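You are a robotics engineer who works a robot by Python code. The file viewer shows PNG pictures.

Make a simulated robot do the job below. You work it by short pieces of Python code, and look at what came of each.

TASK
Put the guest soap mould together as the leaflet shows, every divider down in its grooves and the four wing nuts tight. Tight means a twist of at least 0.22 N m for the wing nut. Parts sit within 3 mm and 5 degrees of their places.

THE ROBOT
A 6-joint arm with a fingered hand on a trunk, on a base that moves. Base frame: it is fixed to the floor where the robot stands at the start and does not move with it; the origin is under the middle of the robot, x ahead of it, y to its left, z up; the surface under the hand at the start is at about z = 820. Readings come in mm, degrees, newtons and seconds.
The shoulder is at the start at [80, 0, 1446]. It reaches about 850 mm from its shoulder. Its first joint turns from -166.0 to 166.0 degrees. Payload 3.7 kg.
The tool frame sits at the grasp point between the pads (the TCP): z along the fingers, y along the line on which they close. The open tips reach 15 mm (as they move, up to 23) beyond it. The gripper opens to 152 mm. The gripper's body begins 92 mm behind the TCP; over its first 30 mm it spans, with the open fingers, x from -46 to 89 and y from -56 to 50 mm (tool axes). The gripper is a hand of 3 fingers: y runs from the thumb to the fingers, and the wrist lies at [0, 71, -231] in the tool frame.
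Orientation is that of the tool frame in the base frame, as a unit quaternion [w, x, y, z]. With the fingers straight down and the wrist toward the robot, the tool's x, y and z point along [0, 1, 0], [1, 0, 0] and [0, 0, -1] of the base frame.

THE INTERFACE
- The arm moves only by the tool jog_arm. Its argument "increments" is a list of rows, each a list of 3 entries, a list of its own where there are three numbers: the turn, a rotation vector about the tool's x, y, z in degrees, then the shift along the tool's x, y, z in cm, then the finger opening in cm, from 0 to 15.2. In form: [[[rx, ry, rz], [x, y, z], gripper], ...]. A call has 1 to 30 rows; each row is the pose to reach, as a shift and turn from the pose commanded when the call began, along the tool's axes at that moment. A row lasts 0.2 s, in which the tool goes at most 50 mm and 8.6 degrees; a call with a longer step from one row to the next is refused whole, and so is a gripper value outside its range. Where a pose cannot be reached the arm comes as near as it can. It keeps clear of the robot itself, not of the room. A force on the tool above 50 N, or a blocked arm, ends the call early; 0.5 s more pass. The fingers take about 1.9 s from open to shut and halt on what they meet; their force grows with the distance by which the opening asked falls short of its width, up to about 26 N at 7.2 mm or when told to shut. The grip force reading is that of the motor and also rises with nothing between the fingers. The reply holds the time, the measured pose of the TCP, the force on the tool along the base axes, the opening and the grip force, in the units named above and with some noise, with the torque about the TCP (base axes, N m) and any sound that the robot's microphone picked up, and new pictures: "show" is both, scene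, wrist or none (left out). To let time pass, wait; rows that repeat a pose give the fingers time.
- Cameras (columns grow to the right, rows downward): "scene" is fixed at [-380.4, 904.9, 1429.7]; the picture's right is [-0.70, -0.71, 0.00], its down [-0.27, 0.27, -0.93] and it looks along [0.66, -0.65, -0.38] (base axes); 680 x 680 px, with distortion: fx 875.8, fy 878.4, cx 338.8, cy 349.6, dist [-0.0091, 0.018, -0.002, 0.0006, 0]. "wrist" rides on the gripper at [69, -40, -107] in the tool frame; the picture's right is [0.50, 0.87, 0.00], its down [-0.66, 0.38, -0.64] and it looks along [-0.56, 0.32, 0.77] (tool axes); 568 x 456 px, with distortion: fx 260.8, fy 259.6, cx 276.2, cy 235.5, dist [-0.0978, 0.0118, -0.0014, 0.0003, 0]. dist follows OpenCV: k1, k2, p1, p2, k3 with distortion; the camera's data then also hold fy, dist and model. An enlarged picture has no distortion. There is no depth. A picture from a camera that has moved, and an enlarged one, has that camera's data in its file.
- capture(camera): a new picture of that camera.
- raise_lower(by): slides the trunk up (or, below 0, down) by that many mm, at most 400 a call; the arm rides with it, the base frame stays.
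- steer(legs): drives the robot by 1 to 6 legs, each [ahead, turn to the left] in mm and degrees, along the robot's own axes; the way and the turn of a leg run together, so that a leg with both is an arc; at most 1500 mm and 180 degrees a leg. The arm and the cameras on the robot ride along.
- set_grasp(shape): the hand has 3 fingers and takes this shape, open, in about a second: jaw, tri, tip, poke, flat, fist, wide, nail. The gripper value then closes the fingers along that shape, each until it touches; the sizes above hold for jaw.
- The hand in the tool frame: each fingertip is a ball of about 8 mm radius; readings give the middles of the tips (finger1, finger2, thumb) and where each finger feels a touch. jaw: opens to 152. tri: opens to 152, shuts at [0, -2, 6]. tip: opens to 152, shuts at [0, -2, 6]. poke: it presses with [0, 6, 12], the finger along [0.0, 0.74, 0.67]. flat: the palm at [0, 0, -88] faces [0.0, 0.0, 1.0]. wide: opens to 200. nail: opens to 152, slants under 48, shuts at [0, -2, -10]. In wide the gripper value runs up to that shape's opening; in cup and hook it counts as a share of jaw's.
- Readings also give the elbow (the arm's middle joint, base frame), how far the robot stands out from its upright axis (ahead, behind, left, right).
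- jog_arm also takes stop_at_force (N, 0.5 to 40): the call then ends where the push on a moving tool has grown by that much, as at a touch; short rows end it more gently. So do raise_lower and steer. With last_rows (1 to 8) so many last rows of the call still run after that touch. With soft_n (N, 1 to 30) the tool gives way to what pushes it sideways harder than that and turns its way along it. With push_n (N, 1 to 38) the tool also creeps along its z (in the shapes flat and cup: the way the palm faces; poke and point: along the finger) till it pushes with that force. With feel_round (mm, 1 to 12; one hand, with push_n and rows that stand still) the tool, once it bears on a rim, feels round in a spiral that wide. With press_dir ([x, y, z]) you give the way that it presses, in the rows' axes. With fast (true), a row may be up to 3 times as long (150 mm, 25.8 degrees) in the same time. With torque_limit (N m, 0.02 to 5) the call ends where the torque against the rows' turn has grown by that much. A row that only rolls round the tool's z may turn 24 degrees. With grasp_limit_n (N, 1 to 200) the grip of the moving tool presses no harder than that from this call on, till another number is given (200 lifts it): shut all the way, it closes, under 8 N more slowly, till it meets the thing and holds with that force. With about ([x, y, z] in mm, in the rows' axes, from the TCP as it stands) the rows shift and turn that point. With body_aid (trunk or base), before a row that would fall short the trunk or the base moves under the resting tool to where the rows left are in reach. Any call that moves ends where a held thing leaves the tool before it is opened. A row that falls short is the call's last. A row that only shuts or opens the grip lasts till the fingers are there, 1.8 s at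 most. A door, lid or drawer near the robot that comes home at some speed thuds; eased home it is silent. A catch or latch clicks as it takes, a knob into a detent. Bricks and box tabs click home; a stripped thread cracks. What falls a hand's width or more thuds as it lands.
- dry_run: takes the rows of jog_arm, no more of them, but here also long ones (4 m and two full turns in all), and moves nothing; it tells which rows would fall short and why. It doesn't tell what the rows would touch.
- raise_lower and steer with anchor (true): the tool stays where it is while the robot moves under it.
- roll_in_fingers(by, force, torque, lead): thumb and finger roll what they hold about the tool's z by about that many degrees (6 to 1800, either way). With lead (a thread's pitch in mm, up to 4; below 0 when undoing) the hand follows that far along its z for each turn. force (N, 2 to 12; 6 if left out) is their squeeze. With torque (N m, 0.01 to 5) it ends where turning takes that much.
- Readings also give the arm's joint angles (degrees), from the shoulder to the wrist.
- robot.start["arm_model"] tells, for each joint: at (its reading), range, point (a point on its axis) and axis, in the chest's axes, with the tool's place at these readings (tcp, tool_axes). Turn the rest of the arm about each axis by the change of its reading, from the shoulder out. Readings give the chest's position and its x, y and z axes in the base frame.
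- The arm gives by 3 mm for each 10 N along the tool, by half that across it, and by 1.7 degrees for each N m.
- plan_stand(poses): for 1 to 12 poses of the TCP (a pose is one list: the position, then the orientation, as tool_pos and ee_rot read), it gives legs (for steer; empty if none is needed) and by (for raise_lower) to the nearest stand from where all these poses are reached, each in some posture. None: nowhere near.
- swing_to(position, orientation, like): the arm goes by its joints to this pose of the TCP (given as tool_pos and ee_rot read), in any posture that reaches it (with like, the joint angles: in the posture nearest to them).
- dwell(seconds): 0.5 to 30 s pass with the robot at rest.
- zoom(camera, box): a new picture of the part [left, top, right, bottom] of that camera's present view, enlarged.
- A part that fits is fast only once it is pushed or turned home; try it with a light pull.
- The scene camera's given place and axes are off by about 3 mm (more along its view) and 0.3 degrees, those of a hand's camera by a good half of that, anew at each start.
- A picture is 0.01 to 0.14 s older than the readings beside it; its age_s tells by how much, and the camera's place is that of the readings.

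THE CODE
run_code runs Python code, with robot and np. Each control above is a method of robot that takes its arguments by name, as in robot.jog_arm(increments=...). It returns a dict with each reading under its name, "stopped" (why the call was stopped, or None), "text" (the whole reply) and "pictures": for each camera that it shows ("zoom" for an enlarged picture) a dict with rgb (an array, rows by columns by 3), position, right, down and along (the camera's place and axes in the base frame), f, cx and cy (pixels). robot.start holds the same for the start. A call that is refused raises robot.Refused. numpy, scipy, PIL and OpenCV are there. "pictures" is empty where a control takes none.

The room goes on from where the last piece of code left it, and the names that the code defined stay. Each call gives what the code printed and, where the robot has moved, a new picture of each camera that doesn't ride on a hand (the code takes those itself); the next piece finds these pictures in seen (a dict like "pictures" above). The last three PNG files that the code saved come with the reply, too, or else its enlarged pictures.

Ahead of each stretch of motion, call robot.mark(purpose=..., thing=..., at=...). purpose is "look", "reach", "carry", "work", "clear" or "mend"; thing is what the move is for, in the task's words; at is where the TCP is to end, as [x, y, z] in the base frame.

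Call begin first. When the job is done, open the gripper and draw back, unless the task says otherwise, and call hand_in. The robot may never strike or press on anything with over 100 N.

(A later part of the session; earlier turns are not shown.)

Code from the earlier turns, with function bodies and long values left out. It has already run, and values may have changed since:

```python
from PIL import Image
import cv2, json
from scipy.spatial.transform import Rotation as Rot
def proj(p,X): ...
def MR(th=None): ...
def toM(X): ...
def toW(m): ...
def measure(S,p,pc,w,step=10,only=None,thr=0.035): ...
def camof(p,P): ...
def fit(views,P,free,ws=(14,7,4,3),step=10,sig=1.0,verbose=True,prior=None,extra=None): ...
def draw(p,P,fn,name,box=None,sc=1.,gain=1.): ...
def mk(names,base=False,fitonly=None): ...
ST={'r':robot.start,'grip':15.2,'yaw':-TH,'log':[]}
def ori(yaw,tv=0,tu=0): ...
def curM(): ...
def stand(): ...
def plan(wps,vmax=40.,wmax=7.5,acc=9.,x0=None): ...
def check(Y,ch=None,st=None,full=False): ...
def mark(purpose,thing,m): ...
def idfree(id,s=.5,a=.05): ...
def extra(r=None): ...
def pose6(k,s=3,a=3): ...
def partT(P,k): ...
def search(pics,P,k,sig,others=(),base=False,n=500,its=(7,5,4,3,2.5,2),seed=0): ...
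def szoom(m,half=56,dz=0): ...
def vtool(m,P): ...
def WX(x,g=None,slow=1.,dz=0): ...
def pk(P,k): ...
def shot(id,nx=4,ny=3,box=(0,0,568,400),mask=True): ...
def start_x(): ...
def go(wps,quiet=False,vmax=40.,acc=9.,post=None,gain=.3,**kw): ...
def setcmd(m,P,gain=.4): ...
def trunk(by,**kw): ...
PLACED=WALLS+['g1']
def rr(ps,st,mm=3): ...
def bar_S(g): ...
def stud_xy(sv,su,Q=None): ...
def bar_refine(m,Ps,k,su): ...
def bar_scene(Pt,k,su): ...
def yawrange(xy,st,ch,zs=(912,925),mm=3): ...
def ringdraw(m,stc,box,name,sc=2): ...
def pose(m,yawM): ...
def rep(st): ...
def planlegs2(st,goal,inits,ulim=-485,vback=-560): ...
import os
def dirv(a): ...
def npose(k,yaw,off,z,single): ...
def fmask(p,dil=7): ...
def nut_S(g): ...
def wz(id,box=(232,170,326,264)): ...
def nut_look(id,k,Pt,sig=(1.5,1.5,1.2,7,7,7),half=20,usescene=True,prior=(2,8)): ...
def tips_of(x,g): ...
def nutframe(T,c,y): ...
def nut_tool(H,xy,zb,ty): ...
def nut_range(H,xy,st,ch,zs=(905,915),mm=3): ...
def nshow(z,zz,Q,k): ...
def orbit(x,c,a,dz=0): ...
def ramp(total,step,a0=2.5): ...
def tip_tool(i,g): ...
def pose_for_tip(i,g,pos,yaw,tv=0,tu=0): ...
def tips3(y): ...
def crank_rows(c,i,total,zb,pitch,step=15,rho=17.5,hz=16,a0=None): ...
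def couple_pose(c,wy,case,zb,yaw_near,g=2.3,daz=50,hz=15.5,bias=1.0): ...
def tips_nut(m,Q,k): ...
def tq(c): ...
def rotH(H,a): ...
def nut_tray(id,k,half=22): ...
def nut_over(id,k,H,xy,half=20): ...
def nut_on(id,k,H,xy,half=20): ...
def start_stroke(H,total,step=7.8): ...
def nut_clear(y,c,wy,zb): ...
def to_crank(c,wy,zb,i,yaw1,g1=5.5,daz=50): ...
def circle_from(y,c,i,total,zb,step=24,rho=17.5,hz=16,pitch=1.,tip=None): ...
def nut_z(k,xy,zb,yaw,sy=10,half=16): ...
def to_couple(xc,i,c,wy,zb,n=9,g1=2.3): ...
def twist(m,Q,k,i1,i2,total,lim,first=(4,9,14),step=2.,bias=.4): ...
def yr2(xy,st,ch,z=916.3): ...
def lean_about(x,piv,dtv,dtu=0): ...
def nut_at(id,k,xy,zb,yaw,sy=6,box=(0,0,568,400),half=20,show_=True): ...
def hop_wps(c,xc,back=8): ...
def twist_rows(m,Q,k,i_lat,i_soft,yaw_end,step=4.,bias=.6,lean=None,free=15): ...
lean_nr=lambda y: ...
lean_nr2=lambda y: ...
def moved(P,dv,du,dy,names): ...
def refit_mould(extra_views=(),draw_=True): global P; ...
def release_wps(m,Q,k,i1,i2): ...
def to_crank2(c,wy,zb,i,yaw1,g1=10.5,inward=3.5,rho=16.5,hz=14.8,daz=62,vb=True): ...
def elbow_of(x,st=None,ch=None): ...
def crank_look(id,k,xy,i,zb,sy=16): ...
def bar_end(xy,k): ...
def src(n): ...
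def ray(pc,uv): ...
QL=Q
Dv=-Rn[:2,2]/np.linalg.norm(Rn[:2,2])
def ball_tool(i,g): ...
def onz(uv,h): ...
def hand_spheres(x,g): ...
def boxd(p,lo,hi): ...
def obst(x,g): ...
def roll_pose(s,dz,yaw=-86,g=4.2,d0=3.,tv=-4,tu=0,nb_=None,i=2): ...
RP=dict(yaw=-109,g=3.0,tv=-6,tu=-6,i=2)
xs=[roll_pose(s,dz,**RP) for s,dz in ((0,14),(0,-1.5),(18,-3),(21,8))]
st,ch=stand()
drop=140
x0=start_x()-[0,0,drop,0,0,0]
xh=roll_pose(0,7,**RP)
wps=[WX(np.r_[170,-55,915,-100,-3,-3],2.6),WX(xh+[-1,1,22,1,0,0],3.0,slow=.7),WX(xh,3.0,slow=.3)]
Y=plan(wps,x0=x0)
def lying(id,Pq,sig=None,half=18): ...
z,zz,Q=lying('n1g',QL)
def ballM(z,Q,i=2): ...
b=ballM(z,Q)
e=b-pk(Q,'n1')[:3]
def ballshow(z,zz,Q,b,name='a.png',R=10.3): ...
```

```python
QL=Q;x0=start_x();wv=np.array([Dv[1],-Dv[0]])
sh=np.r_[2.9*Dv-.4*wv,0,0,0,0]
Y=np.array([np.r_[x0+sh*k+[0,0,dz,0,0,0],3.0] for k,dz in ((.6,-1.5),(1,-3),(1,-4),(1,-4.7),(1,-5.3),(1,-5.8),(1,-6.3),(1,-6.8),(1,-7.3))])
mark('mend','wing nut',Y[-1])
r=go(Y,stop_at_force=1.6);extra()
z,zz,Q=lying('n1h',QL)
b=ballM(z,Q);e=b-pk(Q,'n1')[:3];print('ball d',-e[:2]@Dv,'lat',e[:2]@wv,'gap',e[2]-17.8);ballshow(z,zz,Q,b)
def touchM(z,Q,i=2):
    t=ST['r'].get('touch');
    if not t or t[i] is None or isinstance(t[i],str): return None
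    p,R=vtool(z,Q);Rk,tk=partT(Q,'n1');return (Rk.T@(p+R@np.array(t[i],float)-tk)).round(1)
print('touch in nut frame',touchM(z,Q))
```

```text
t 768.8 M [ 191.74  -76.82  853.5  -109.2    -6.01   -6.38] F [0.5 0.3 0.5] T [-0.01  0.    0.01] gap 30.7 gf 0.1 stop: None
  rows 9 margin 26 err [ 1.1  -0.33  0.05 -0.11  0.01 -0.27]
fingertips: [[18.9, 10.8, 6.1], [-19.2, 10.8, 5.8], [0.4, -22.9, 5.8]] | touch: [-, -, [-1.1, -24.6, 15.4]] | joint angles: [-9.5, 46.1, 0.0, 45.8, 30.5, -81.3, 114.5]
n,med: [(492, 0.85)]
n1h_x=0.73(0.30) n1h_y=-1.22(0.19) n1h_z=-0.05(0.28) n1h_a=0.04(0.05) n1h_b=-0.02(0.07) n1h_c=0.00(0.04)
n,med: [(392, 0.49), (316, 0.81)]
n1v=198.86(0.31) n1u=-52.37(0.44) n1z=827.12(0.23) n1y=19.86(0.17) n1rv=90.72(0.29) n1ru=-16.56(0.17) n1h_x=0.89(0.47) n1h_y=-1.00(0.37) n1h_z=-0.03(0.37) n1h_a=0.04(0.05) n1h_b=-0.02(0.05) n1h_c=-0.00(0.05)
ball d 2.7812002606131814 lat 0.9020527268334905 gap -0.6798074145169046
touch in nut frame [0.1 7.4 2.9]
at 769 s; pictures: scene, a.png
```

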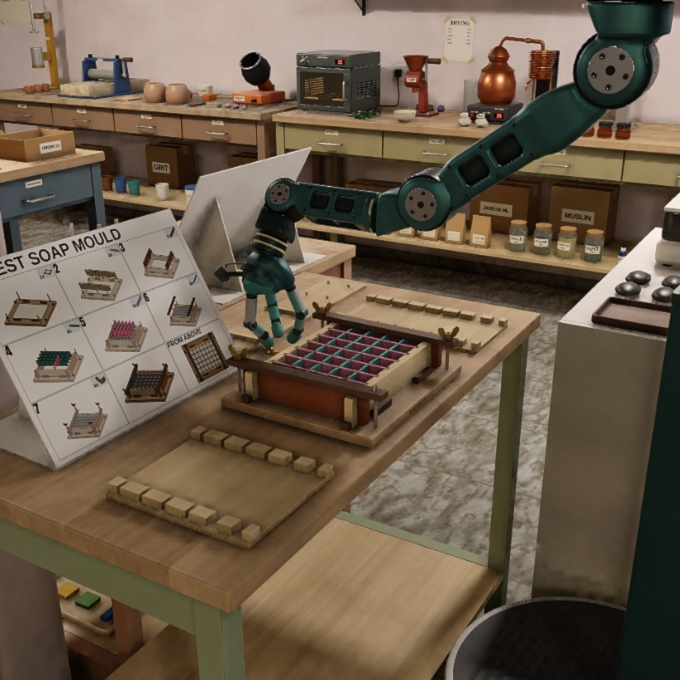

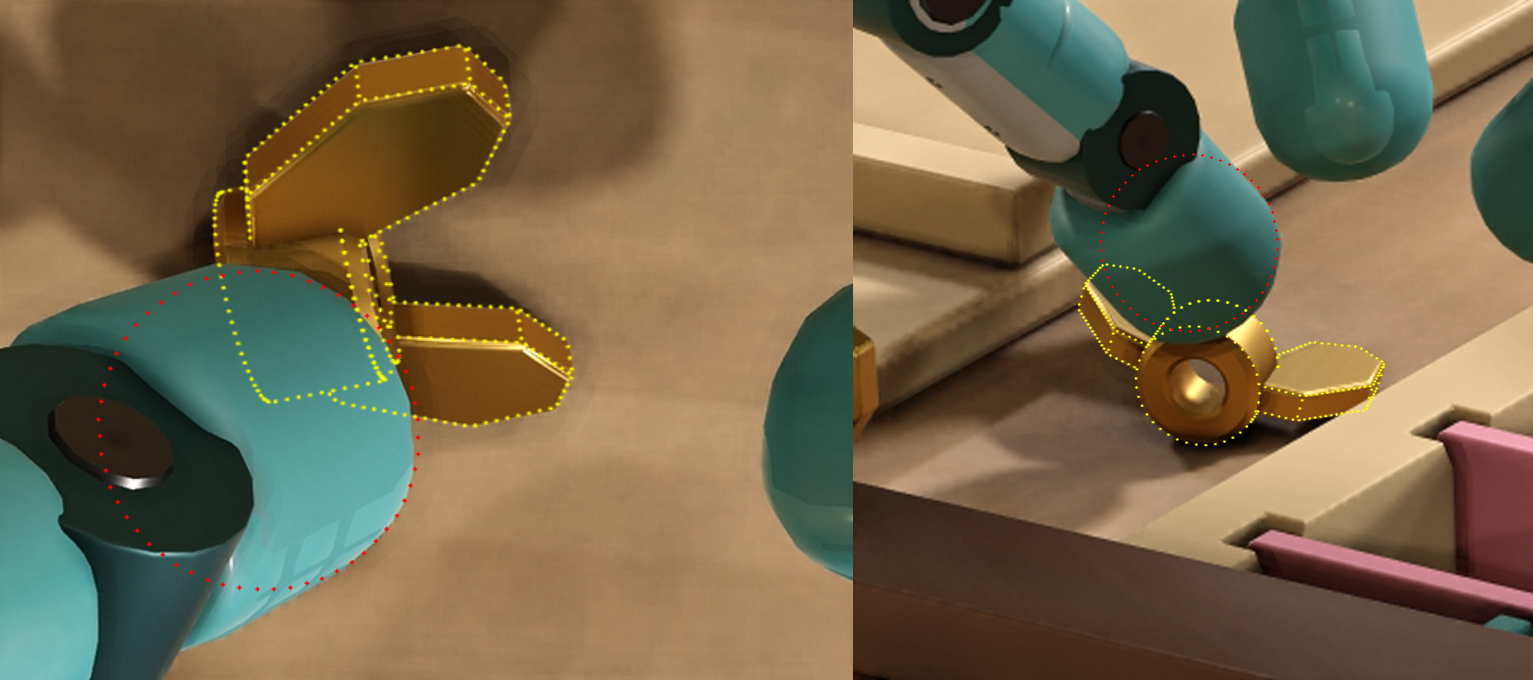

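```python
QL=Q;xr0=start_x()
Y=np.array([np.r_[xr0+np.r_[s*Dv,dz,0,0,0],3.0] for s,dz in ((.1,-.6),(.9,-.9),(2.4,-.85),(4.4,-.65),(6.5,-.5),(8.5,-.45),(10,-.5))])
mark('mend','wing nut',Y[-1])
r=go(Y,stop_at_force=7,gain=0);extra()
def rolled(Q,th):
    Rk,tk=partT(Q,'n1');Rm=MR().T@Rk;t=toM(tk);piv=np.r_[t[:2],t[2]-7.5];Rr=Rot.from_rotvec(np.radians(th)*np.r_[-Dv[1],Dv[0],0]).as_matrix()
    y,ru,rv=Rot.from_matrix(Rr@Rm).as_euler('ZYX',degrees=True);t=piv+Rr@(t-piv);return dict(Q,n1v=t[0],n1u=t[1],n1z=t[2],n1y=y,n1rv=rv,n1ru=ru)
z,zz,Q=lying('n1i',rolled(QL,32),sig=(1.5,1.5,1,6,10,5))
b=ballM(z,Q);ballshow(z,zz,Q,b);print('touch',touchM(z,Q),'axis',(MR().T@partT(Q,'n1')[0])[:,2].round(2))
```

```text
t 770.7 M [ 187.45  -65.44  852.17 -109.31   -5.93   -6.09] F [-0.8  0.2  0.7] T [ 0.02 -0.01  0.  ] gap 29.6 gf 0.1 stop: None
  rows 7 margin 26 err [-0.1   1.76 -0.79 -0.19  0.09  0.1 ]
fingertips: [[19.4, 12.0, 6.6], [-19.2, 10.8, 5.8], [-0.2, -25.7, 7.8]] | touch: [-, -, [3.2, -24.9, 14.2]] | joint angles: [-10.6, 45.1, 0.0, 47.5, 30.5, -81.2, 115.9]
n,med: [(493, 0.64)]
n1i_x=0.43(0.28) n1i_y=-1.08(0.18) n1i_z=0.47(0.25) n1i_a=0.07(0.05) n1i_b=0.09(0.06) n1i_c=-0.03(0.04)
n,med: [(468, 0.44), (240, 0.95)]
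n1v=196.71(0.31) n1u=-48.22(0.44) n1z=825.59(0.23) n1y=30.73(0.14) n1rv=52.01(0.29) n1ru=-17.22(0.18) n1i_x=0.74(0.47) n1i_y=-0.77(0.36) n1i_z=0.34(0.34) n1i_a=0.06(0.05) n1i_b=0.10(0.05) n1i_c=-0.03(0.05)
touch [4.4 6.8 3. ] axis [ 0.25 -0.77  0.59]
at 771 s; pictures: scene, a.png
```

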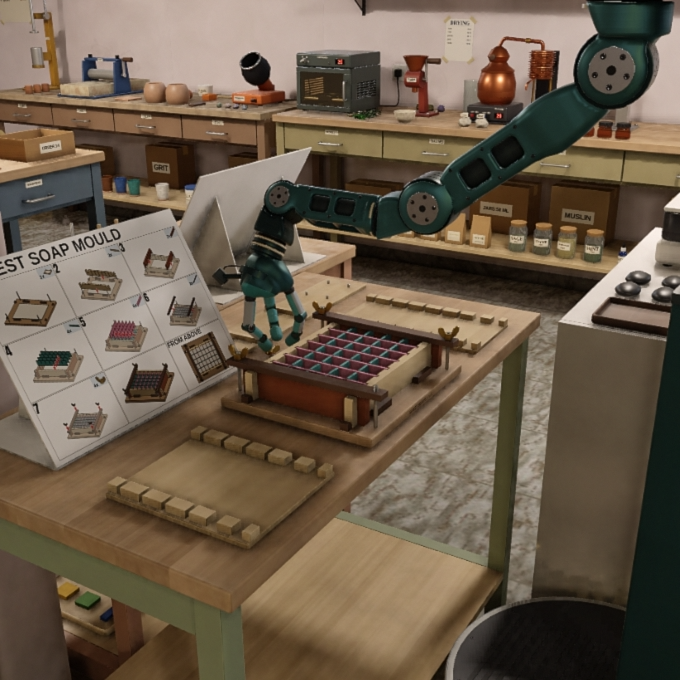

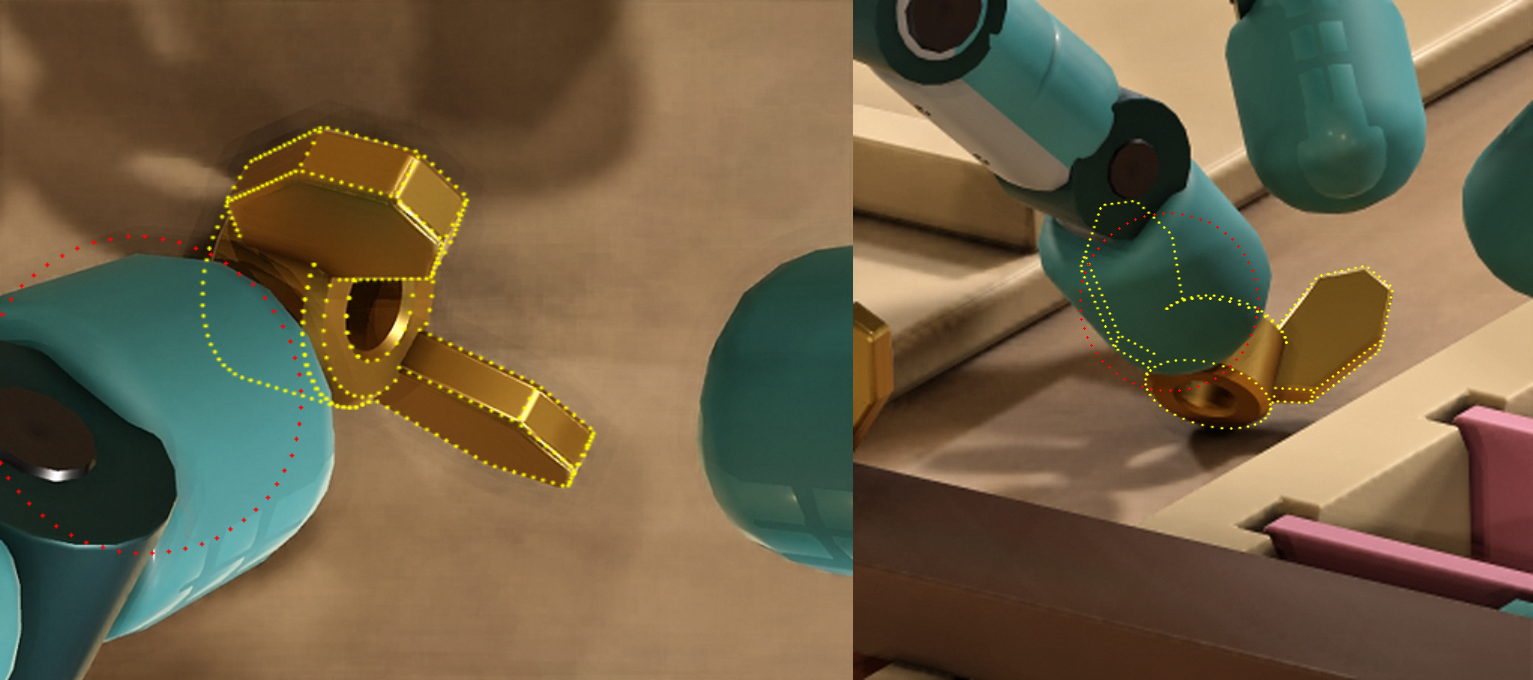

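```python
p,R=vtool(z,Q);t=np.array([.4,-22.9,5.8]);t[:2]*=1+2.3/np.linalg.norm(t[:2]);t[2]-=.3;b=toM(p+R@t);ballshow(z,zz,Q,b)
Rk,tk=partT(Q,'n1');loc=Rk.T@(toW(b)-tk);Rm=MR().T@Rk;ax=Rm[:,2];th=np.degrees(np.arcsin(ax[2]));D2=-ax[:2]/np.linalg.norm(ax[:2])
dn_=np.array([0,0,-1.])+ax*ax[2];dn_/=np.linalg.norm(dn_);piv=toM(tk)+7.5*dn_
print('ball in nut',loc.round(1),np.hypot(*loc[:2]).round(1),'theta',th,'D',D2,'pivot',piv.round(1),'rel',((b-piv)[:2]@D2).round(1),((b-piv)[:2]@np.array([D2[1],-D2[0]])).round(1),(b-piv)[2].round(1))
d1=loc[2];rad=np.hypot(*loc[:2])+7.5;Rb=rad-15
for T in range(36,91,6):
    a=np.radians(T);d=d1+Rb*(a-np.radians(th))
    if d<=10.4: x,h=rad*np.sin(a)-d*np.cos(a),rad*np.cos(a)+d*np.sin(a)
    else:
        ae=np.radians(th)+(10.4-d1)/Rb;x,h=15*np.sin(a)-10.4*np.cos(a)+Rb*np.sin(ae),15*np.cos(a)+10.4*np.sin(a)+Rb*np.cos(ae)
    print(T,round(d,1),round(x,1),round(h,1),'force angle',round(T-np.degrees(np.arctan(min(d,10.4)/15))))
print(ST['chain'],curM())
```

```text
ball in nut [ 6.7 15.   6.1] 16.5 theta 36.0082509472785 D [-0.3   0.95] pivot [198.  -52.4 819.5] rel 9.1 0.8 23.0
36 6.1 9.1 23.0 force angle 14
42 7.1 10.8 22.6 force angle 17
48 8.0 12.5 22.0 force angle 20
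54 9.0 14.1 21.3 force angle 23
60 9.9 15.8 20.6 force angle 27
66 10.8 17.5 19.7 force angle 31
72 11.8 19.1 18.6 force angle 37
78 12.7 20.5 17.3 force angle 43
84 13.7 21.9 16.0 force angle 49
90 14.6 23.0 14.5 force angle 55
[ 187.55  -67.19  852.96 -109.12   -6.02   -6.2 ] [ 187.45  -65.44  852.17 -109.31   -5.93   -6.09]
at 771 s; pictures: a.png
```

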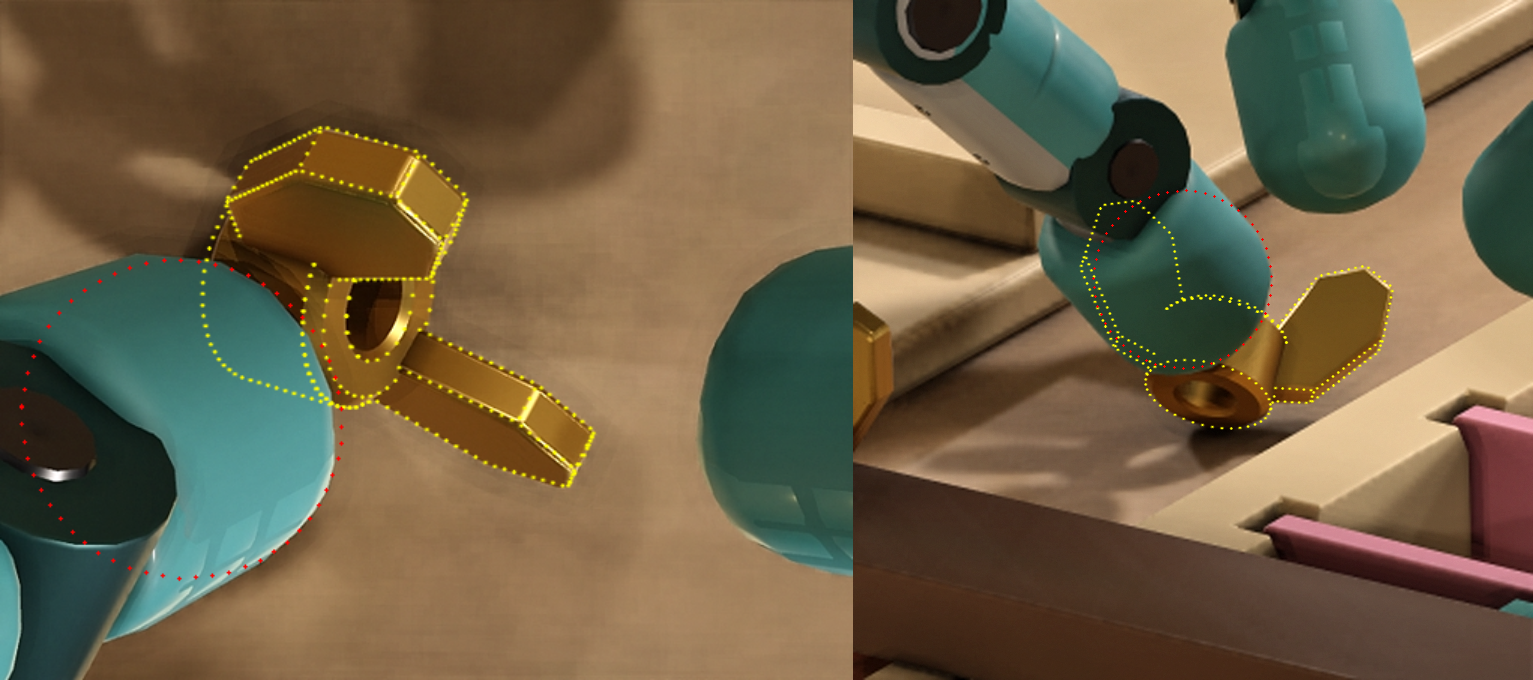

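```python
Q36=Q;x0=start_x()
Y=np.array([np.r_[x0+np.r_[s*D2,dz,0,0,0],3.0] for s,dz in ((.6,-.4),(1.9,-.8),(3.5,-1.35),(5.1,-2.0),(6.4,-2.5),(7.1,-2.7))])
mark('mend','wing nut',Y[-1])
r=go(Y,stop_at_force=6,gain=0);extra()
z,zz,Q=lying('n1j',rolled(QL,62),sig=(1.5,1.5,1,7,12,5))
print('axis',(MR().T@partT(Q,'n1')[0])[:,2].round(2),pk(Q,'n1'))
```

```text
t 773.0 M [ 185.93  -60.04  849.4  -109.32   -5.87   -6.18] F [ 0.2 -0.1  0.3] T [ 0.01 -0.01  0.  ] gap 30.0 gf 0.2 stop: None
  rows 6 margin 27 err [ 0.53  0.39 -0.86 -0.2   0.15  0.02]
fingertips: [[19.4, 12.0, 6.6], [-19.2, 10.8, 5.8], [-0.4, -23.3, 5.4]] | joint angles: [-11.3, 44.8, 0.0, 47.5, 30.3, -80.5, 116.3]
n,med: [(545, 0.74)]
n1j_x=0.55(0.29) n1j_y=-1.21(0.18) n1j_z=0.29(0.21) n1j_a=0.06(0.05) n1j_b=0.01(0.06) n1j_c=-0.04(0.04)
n,med: [(162, 0.87), (90, 1.45)]
n1v=201.13(0.34) n1u=-48.98(0.45) n1z=819.76(0.24) n1y=42.98(0.29) n1rv=27.00(0.44) n1ru=-19.62(0.37) n1j_x=0.42(0.48) n1j_y=-1.14(0.39) n1j_z=0.29(0.62) n1j_a=0.06(0.05) n1j_b=0.01(0.05) n1j_c=-0.04(0.05)
axis [ 0.09 -0.54  0.84] [201.13 -48.98 819.76  42.98  27.   -19.62]
at 773 s; pictures: scene, a.png
```

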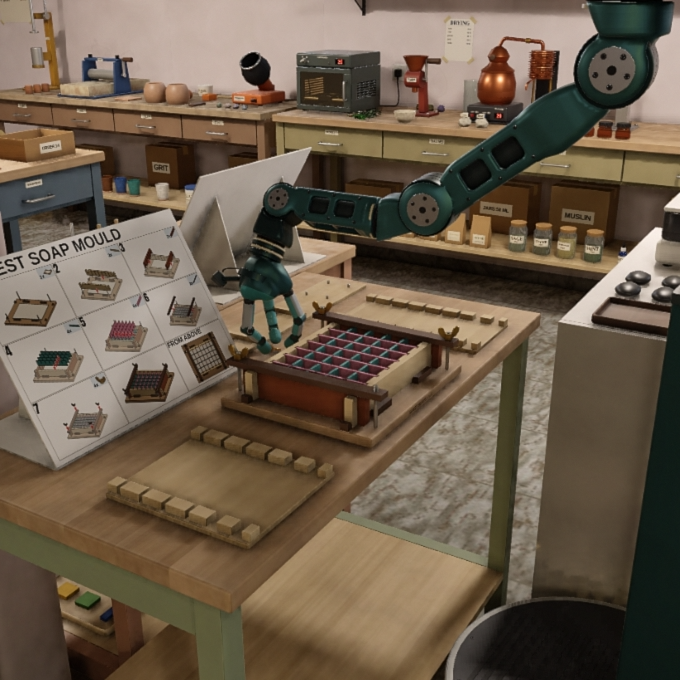

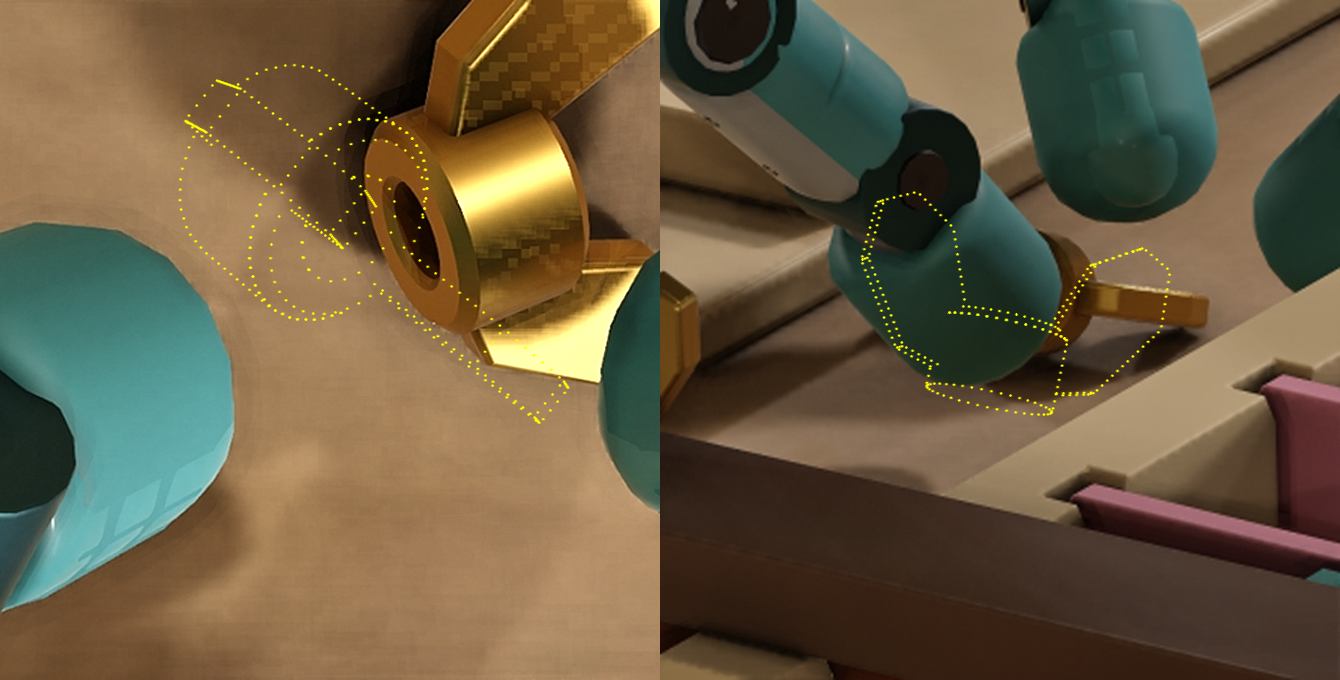

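```python
Pq=dict(Q,**{k:QL[k] for k in ('n1v','n1u','n1z','n1y','n1rv','n1ru')});Pq['n1v']+=2;Pq['n1u']-=9
zw=wz('n1j',(225,150,375,270));zz=fmask(szoom(pk(Pq,'n1')[:3]+[0,0,5],20),9);fw=mk(['n1'])
Q=search([zw],Pq,'n1',(3,3,.3,8,2,3),n=600,its=(14,10,7,5,3,2))
Q=fit([(zw,fw),(zz,fw)],Q,pose6('n1',1,4),ws=(6,4,3),step=4,verbose=2);nshow(zw,zz,Q,'n1');print(pk(Q,'n1'))
```

```text
n,med: [(187, 1.05), (95, 1.3)]
n1v=201.48(0.13) n1u=-51.64(0.07) n1z=826.42(0.16) n1y=18.38(0.42) n1rv=92.53(0.55) n1ru=-21.44(0.41)
[201.48 -51.64 826.42  18.38  92.53 -21.44]
at 773 s; pictures: a.png
```

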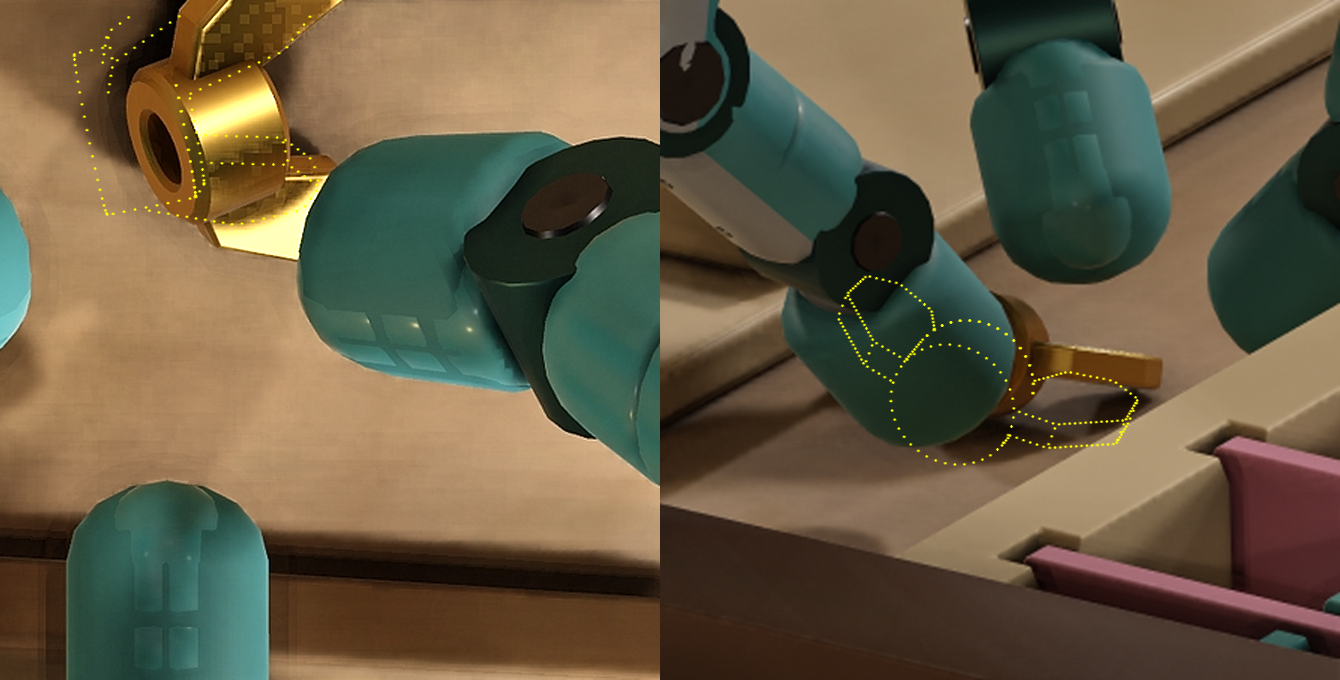

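```python
zw=wz('n1j',(235,110,365,214))
Pq.update(n1v=201,n1u=-60,n1z=829,n1y=19,n1rv=108,n1ru=-5)
res=[]
for sd in range(3):
    Q=search([zw,zz],Pq,'n1',(2.5,3,1,8,8,7),n=600,its=(14,10,7,5,3,2),seed=sd);print(pk(Q,'n1'))
    Q=fit([(zw,fw),(zz,fw)],Q,pose6('n1',1,4),ws=(6,4,3),step=4,verbose=2);S,fl=fw(Q);rows,uv,b_=measure(S,zw,camof(zw,Q),2,4,fl);res.append((len(rows),Q))
Q=max(res,key=lambda a:a[0])[1];nshow(zw,zz,Q,'n1');print(pk(Q,'n1'),(MR().T@partT(Q,'n1')[0]).round(2))
```

```text
[200.09 -54.65 829.28  25.46 112.03  -8.79]
n,med: [(200, 1.05), (193, 0.88)]
n1v=199.94(0.09) n1u=-54.92(0.07) n1z=829.07(0.07) n1y=25.37(0.30) n1rv=113.41(0.32) n1ru=-7.68(0.32)
[198.68 -55.16 828.91  27.39 112.52  -6.32]
n,med: [(193, 1.12), (182, 0.78)]
n1v=198.87(0.10) n1u=-55.08(0.08) n1z=828.84(0.08) n1y=27.09(0.31) n1rv=113.23(0.35) n1ru=-6.55(0.33)
[202.7  -54.39 828.46  17.62 108.2  -12.63]
n,med: [(243, 1.28), (146, 1.25)]
n1v=202.61(0.09) n1u=-54.46(0.07) n1z=828.45(0.09) n1y=17.87(0.31) n1rv=108.22(0.42) n1ru=-12.71(0.33)
[202.61 -54.46 828.45  17.87 108.22 -12.71] [[ 0.93 -0.1   0.36]
 [ 0.3  -0.36 -0.88]
 [ 0.22  0.93 -0.31]]
at 773 s; pictures: a.png
```

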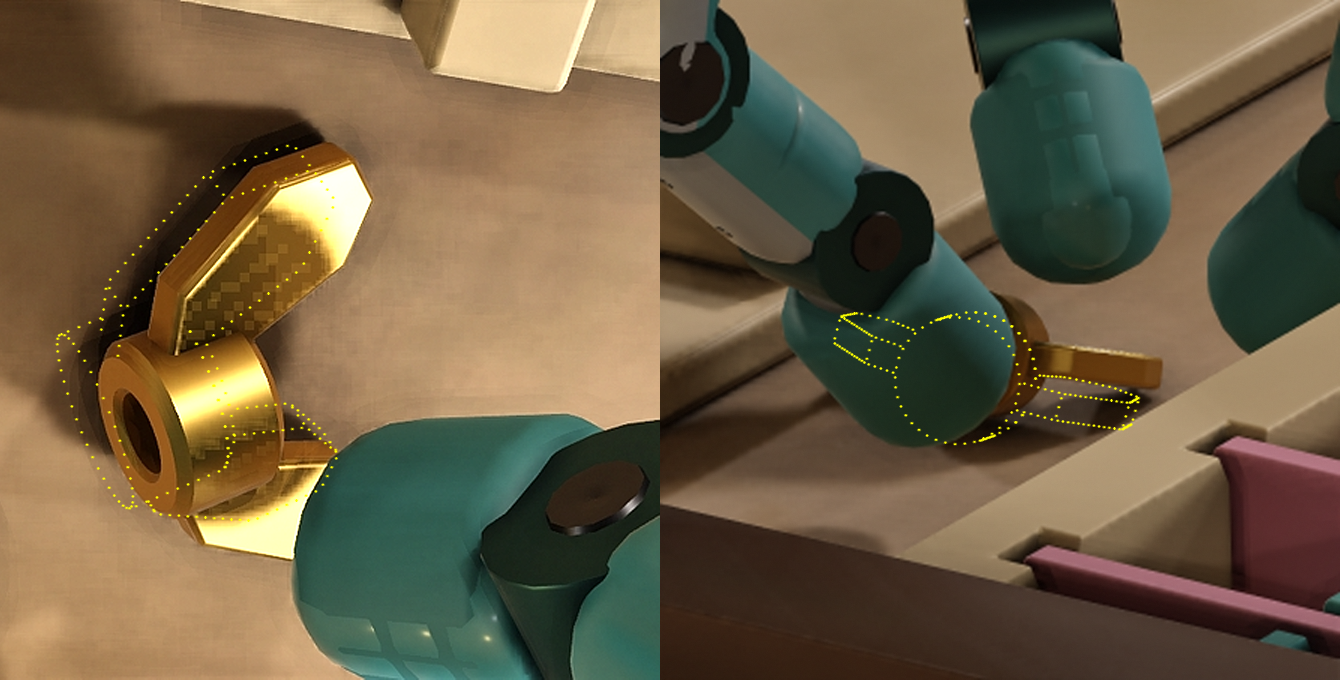

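```python
o_,d_=ray(camof(zw,Q),(243/1.5,435/1.5));g0=toM(o_+d_*(830.5-o_[2])/d_[2]);print(g0)
Pq.update(n1v=g0[0],n1u=g0[1],n1z=830.5,n1y=22,n1rv=114,n1ru=0)
Q=search([zw],Pq,'n1',(.7,.7,.5,6,5,4),n=600,its=(10,7,5,3,2));print(pk(Q,'n1'))
Q=fit([(zw,fw)],Q,pose6('n1',.7,4),ws=(6,4,3),step=4,verbose=2);nshow(zw,zz,Q,'n1');print(pk(Q,'n1'),(MR().T@partT(Q,'n1')[0]).round(2))
```

```text
[203.69 -58.96 830.5 ]
[203.32 -58.41 830.02  14.78 116.73   0.84]
n,med: [(378, 0.91)]
n1v=203.28(0.21) n1u=-58.43(0.10) n1z=830.25(0.36) n1y=15.07(0.32) n1rv=117.10(0.48) n1ru=-0.33(0.59)
[203.28 -58.43 830.25  15.07 117.1   -0.33] [[ 0.97  0.11  0.23]
 [ 0.26 -0.44 -0.86]
 [ 0.01  0.89 -0.46]]
at 773 s; pictures: a.png
```

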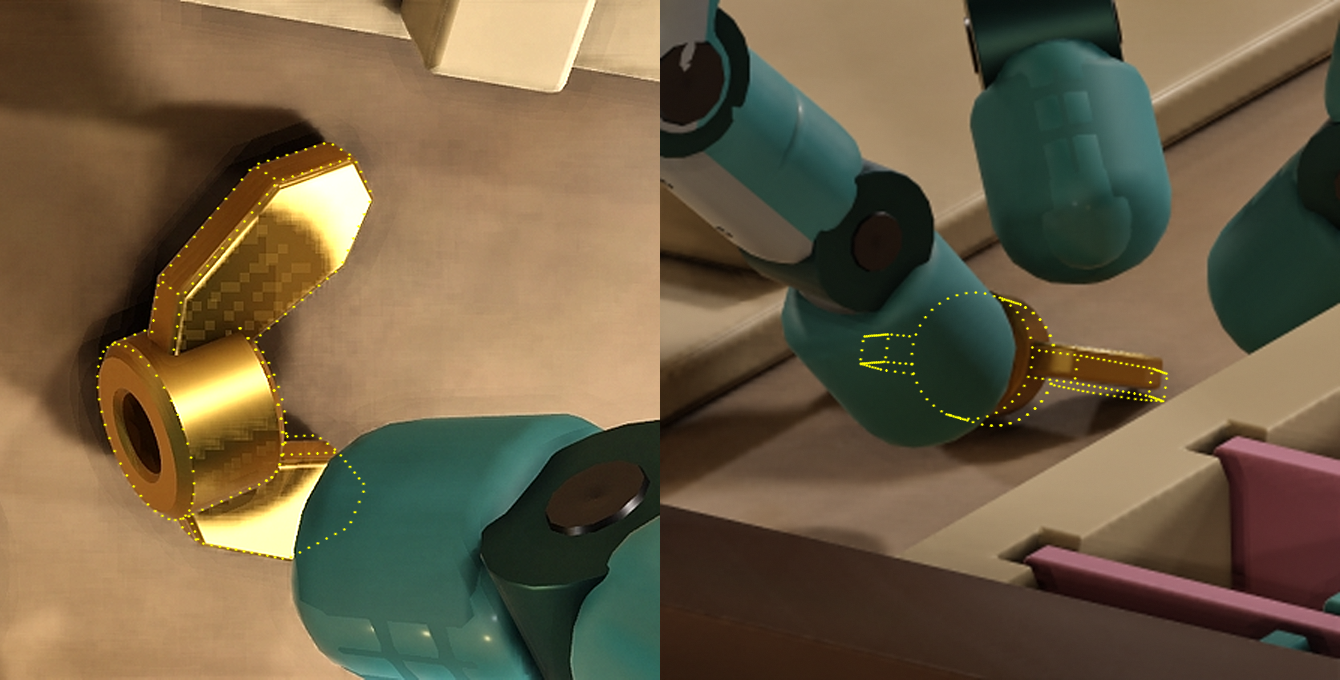

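```python
QT=dict(Q);QT['n1z']=831.;QT['n1v']+=.5
Dv=dirv(105.);wv=np.array([Dv[1],-Dv[0]]);nbT=pk(QT,'n1')[:3];piv1=nbT[:2]-5.86*Dv;ZT=819.6
def bpose(xy,h,yaw=-109,g=3.5,tv=-6,tu=-6): return np.r_[np.r_[xy,ZT+h]-ori(yaw,tv,tu)@ball_tool(2,g),yaw,tv,tu]
for yaw,tv,tu in ((-109,-6,-6),(-112,-6,-8),(-106,-6,-8),(-109,-8,-8),(-109,-4,-8)):
    print(yaw,tv,tu)
    for s,h in ((0,31),(0,26),(7.4,23.4),(25,21),(45,18)):
        x=bpose(piv1+s*Dv,h,yaw,3.5,tv,tu);print('  ',x[:3].round(1),{k:round(v) for k,v in obst(x,3.5).items()})
```

```text
-109 -6 -6
   [196.9 -89.9 859.6] {'batten': 25, 'tray': 23, 'table': 20, 'base': 22, 'wall': 34, 'bar': 5, 'nut': 5, 'leaf': 42}
   [196.9 -89.9 854.6] {'batten': 23, 'tray': 19, 'table': 15, 'base': 20, 'wall': 32, 'bar': 4, 'nut': 5, 'leaf': 42}
   [195.  -82.8 852. ] {'batten': 25, 'tray': 18, 'table': 12, 'base': 17, 'wall': 29, 'bar': 9, 'nut': 12, 'leaf': 35}
   [190.4 -65.8 849.6] {'batten': 20, 'tray': 20, 'table': 10, 'base': 12, 'wall': 24, 'bar': 25, 'nut': 28, 'leaf': 20}
   [185.3 -46.4 846.6] {'batten': 21, 'tray': 23, 'table': 7, 'base': 6, 'wall': 18, 'bar': 44, 'nut': 48, 'leaf': 10}
-112 -6 -8
   [195.6 -89.1 860.5] {'batten': 25, 'tray': 26, 'table': 20, 'base': 22, 'wall': 32, 'bar': 8, 'nut': 10, 'leaf': 41}
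   [195.6 -89.1 855.5] {'batten': 23, 'tray': 22, 'table': 15, 'base': 19, 'wall': 31, 'bar': 7, 'nut': 10, 'leaf': 40}
   [193.7 -81.9 852.9] {'batten': 27, 'tray': 21, 'table': 12, 'base': 16, 'wall': 28, 'bar': 13, 'nut': 17, 'leaf': 33}
   [189.1 -64.9 850.5] {'batten': 23, 'tray': 23, 'table': 10, 'base': 11, 'wall': 23, 'bar': 29, 'nut': 34, 'leaf': 19}
   [183.9 -45.6 847.5] {'batten': 25, 'tray': 26, 'table': 7, 'base': 5, 'wall': 17, 'bar': 49, 'nut': 54, 'leaf': 8}
-106 -6 -8
   [198.3 -90.  860.4] {'batten': 25, 'tray': 22, 'table': 20, 'base': 25, 'wall': 36, 'bar': 6, 'nut': 5, 'leaf': 41}
   [198.3 -90.  855.4] {'batten': 23, 'tray': 18, 'table': 15, 'base': 22, 'wall': 35, 'bar': 5, 'nut': 5, 'leaf': 40}
   [196.4 -82.9 852.8] {'batten': 24, 'tray': 17, 'table': 12, 'base': 19, 'wall': 32, 'bar': 9, 'nut': 11, 'leaf': 33}
   [191.9 -65.9 850.4] {'batten': 18, 'tray': 19, 'table': 10, 'base': 14, 'wall': 27, 'bar': 24, 'nut': 27, 'leaf': 19}
   [186.7 -46.6 847.4] {'batten': 19, 'tray': 22, 'table': 7, 'base': 8, 'wall': 21, 'bar': 43, 'nut': 47, 'leaf': 7}
-109 -8 -8
   [197.2 -89.6 860.8] {'batten': 25, 'tray': 24, 'table': 20, 'base': 24, 'wall': 36, 'bar': 8, 'nut': 8, 'leaf': 40}
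   [197.2 -89.6 855.8] {'batten': 23, 'tray': 20, 'table': 15, 'base': 21, 'wall': 35, 'bar': 7, 'nut': 8, 'leaf': 40}
   [195.3 -82.4 853.2] {'batten': 25, 'tray': 19, 'table': 12, 'base': 18, 'wall': 32, 'bar': 12, 'nut': 14, 'leaf': 33}
   [190.8 -65.4 850.8] {'batten': 20, 'tray': 21, 'table': 10, 'base': 13, 'wall': 27, 'bar': 27, 'nut': 30, 'leaf': 18}
   [185.6 -46.1 847.8] {'batten': 21, 'tray': 24, 'table': 7, 'base': 7, 'wall': 21, 'bar': 46, 'nut': 50, 'leaf': 7}
-109 -4 -8
   [196.7 -89.6 860.2] {'batten': 25, 'tray': 24, 'table': 20, 'base': 22, 'wall': 32, 'bar': 5, 'nut': 6, 'leaf': 41}
   [196.7 -89.6 855.2] {'batten': 23, 'tray': 20, 'table': 15, 'base': 20, 'wall': 30, 'bar': 4, 'nut': 7, 'leaf': 40}
   [194.8 -82.5 852.6] {'batten': 26, 'tray': 20, 'table': 12, 'base': 17, 'wall': 27, 'bar': 10, 'nut': 13, 'leaf': 34}
   [190.2 -65.5 850.2] {'batten': 21, 'tray': 21, 'table': 10, 'base': 12, 'wall': 22, 'bar': 26, 'nut': 30, 'leaf': 20}
   [185.  -46.1 847.2] {'batten': 22, 'tray': 24, 'table': 7, 'base': 6, 'wall': 16, 'bar': 46, 'nut': 50, 'leaf': 10}
at 773 s; pictures: none, as the robot has not moved
```

```python
BP=dict(yaw=-110,g=3.0,tv=-7,tu=-7)
ST['chain']=start_x();setcmd(zw,Q,.9)
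xh=bpose(piv1,31.5,**BP);x0=start_x()
wps=[WX(x0+[0,1,7,0,0,0],slow=.5),WX((x0+xh)/2*np.array([1,1,0,1,1,1])+[0,0,xh[2]+3.5,0,0,0],slow=.5),WX(xh,slow=.3)]
Y=plan(wps,x0=x0);check(Y)
for y in Y: o=obst(y[:6],y[6]);k=min(o,key=o.get);print(y.round(1),k,round(o[k]),[(y[:3]+ori(*y[3:6])@ball_tool(i,3.0)).round(1).tolist() for i in (2,0)])
mark('mend','wing nut',xh)
r=go(wps);extra()
z,zz,Q=lying('n1k',QT)
def ballM(z,Q,i=2):
    p,R=vtool(z,Q);return toM(p+R@(ball_tool(i,ST['grip'])+[0,.3,.3]))
b=ballM(z,Q);ballshow(z,zz,Q,b);Rk,tk=partT(Q,'n1');print(b,'in nut',(Rk.T@(toW(b)-tk)).round(1),pk(Q,'n1'))
```

```text
visual tool [ 186.68  -60.44  848.32 -109.28   -5.82   -6.15] minus fused [ 0.76 -0.4  -1.08  0.04  0.05  0.03] minus chain [ 1.29 -0.01 -1.94 -0.16  0.21  0.04]
5 rows; min margin 22.2 at row 4; max joint step 3
[ 186.6  -59.5  852.7 -109.2   -5.9   -6.2    3. ] base 12 [[194.2, -36.1, 844.0], [202.8, -79.5, 847.8]]
[ 188.3  -64.2  860.8 -109.3   -6.1   -6.3    3. ] base 18 [[196.1, -40.8, 852.1], [204.5, -84.2, 856.0]]
[ 192.5  -75.1  863.8 -109.6   -6.5   -6.6    3. ] bar 18 [[200.3, -51.8, 854.8], [208.5, -95.2, 858.9]]
[ 195.9  -83.6  862.1 -109.9   -6.9   -6.9    3. ] bar 13 [[203.8, -60.4, 853.0], [211.8, -103.8, 857.3]]
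[ 197.4  -87.3  860.3 -110.    -7.    -7.     3. ] bar 10 [[205.3, -64.1, 851.1], [213.3, -107.5, 855.5]]
t 774.3 M [ 197.49  -87.2   862.1  -109.79   -6.88   -7.13] F [-0.  -0.1  0.6] T [0.   0.01 0.01] gap 30.0 gf 0.1 stop: None
  rows 5 margin 22 err [ 0.06  0.05  1.79  0.21  0.12 -0.13]
fingertips: [[19.4, 12.0, 6.6], [-19.2, 10.8, 5.8], [-0.4, -23.3, 5.4]] | joint angles: [-8.7, 48.3, 0.0, 43.3, 29.7, -81.9, 114.6]
n,med: [(520, 0.78)]
n1k_x=0.69(0.30) n1k_y=-1.20(0.18) n1k_z=0.02(0.31) n1k_a=0.01(0.05) n1k_b=-0.00(0.06) n1k_c=0.02(0.04)
n,med: [(323, 0.65), (389, 0.8)]
n1v=203.67(0.31) n1u=-58.09(0.44) n1z=830.91(0.22) n1y=15.34(0.22) n1rv=115.55(0.23) n1ru=0.11(0.19) n1k_x=0.85(0.47) n1k_y=-1.31(0.38) n1k_z=0.61(0.39) n1k_a=0.01(0.05) n1k_b=0.00(0.05) n1k_c=0.02(0.05)
[205.77 -65.24 851.31] in nut [ 0.1 21.6 -2.1] [203.67 -58.09 830.91  15.34 115.55   0.11]
at 774 s; pictures: scene, a.png
```

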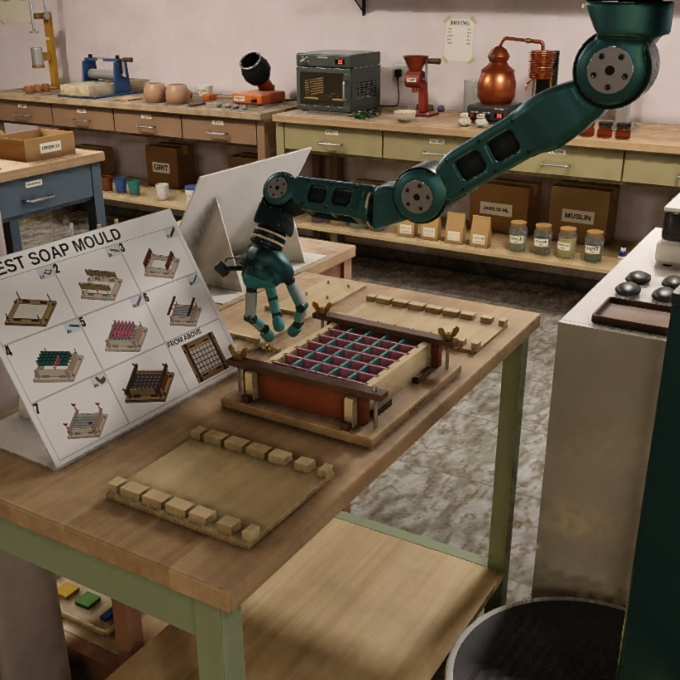

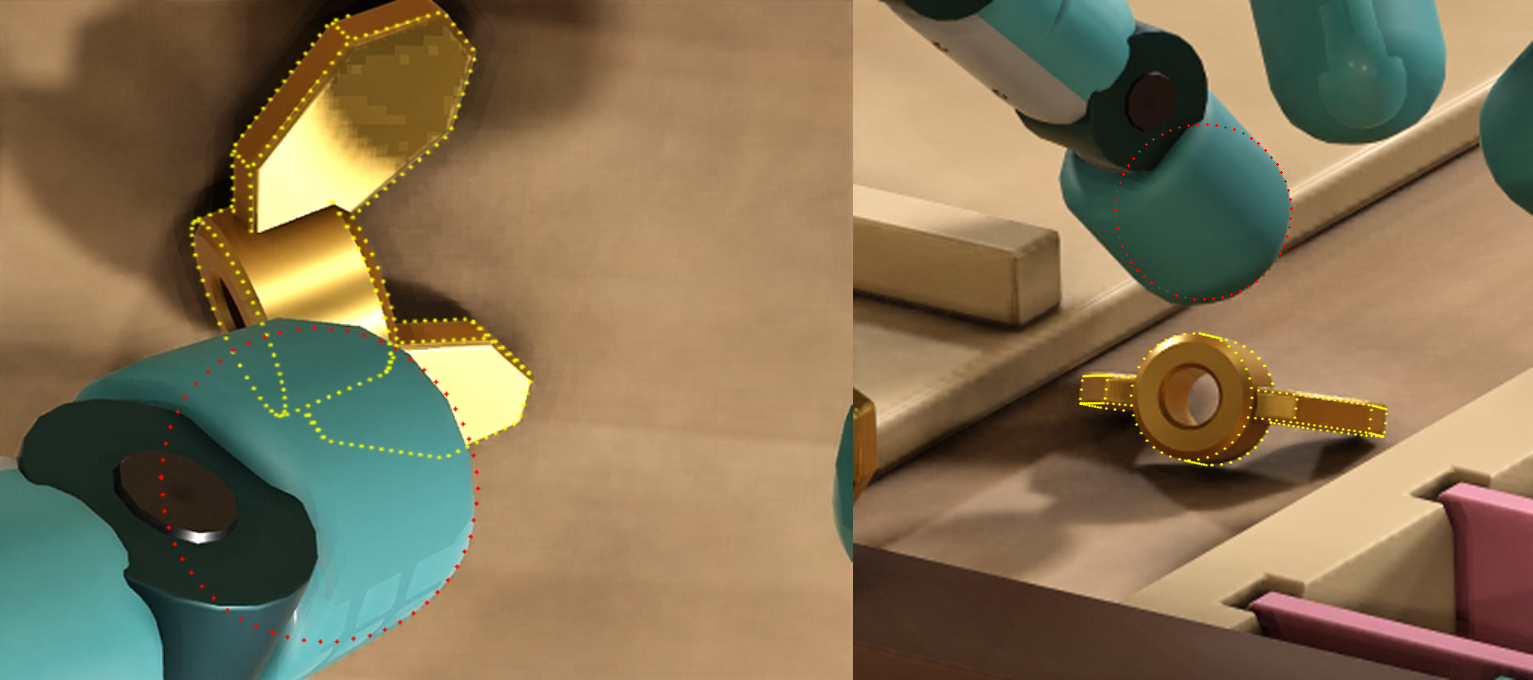

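```python
QT=Q;x0=start_x()
Y=np.array([np.r_[x0+np.r_[s*Dv-.3*wv*min(1,s),dz,0,0,0],3.0] for s,dz in ((.5,-2.5),(1.1,-5.2),(2.6,-6.3),(5.2,-7.1),(7.6,-7.9))])
mark('mend','wing nut',Y[-1])
r=go(Y,gain=0);extra()
Pq=dict(QT);t=pk(QT,'n1')[:2]+4.3*Dv;Pq.update(n1v=t[0],n1u=t[1],n1z=827.2,n1rv=91.)
z,zz,Q=lying('n1l',Pq)
b=ballM(z,Q);ballshow(z,zz,Q,b);Rk,tk=partT(Q,'n1');print(b,'in nut',(Rk.T@(toW(b)-tk)).round(1),pk(Q,'n1'),touchM(z,Q))
```

```text
t 775.8 M [ 192.89  -78.83  854.12 -109.77   -6.81   -7.12] F [-0.4  0.7  2.7] T [ 0.08 -0.02  0.02] gap 29.6 gf 0.1 stop: None
  rows 5 margin 21 err [-2.3   1.15  1.17  0.17  0.15 -0.08]
fingertips: [[19.4, 12.0, 6.6], [-19.2, 10.8, 5.8], [0.1, -21.7, 5.7]] | touch: [-, -, [2.3, -24.0, 15.5]] | joint angles: [-9.6, 47.5, 0.0, 43.1, 29.7, -80.6, 114.8]
n,med: [(509, 0.89)]
n1l_x=0.92(0.30) n1l_y=-1.44(0.19) n1l_z=0.17(0.26) n1l_a=0.01(0.05) n1l_b=-0.01(0.07) n1l_c=0.00(0.04)
n,med: [(317, 0.8), (150, 1.27)]
n1v=202.44(0.32) n1u=-54.05(0.44) n1z=826.91(0.23) n1y=15.74(0.25) n1rv=89.89(0.44) n1ru=-3.73(0.30) n1l_x=0.77(0.47) n1l_y=-1.54(0.39) n1l_z=0.13(0.43) n1l_a=0.02(0.05) n1l_b=-0.01(0.05) n1l_c=0.00(0.05)
[201.66 -56.64 843.47] in nut [-0.4 16.6  2.3] [202.44 -54.05 826.91  15.74  89.89  -3.73] [-1.3  6.9  5.5]
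at 776 s; pictures: scene, a.png
```

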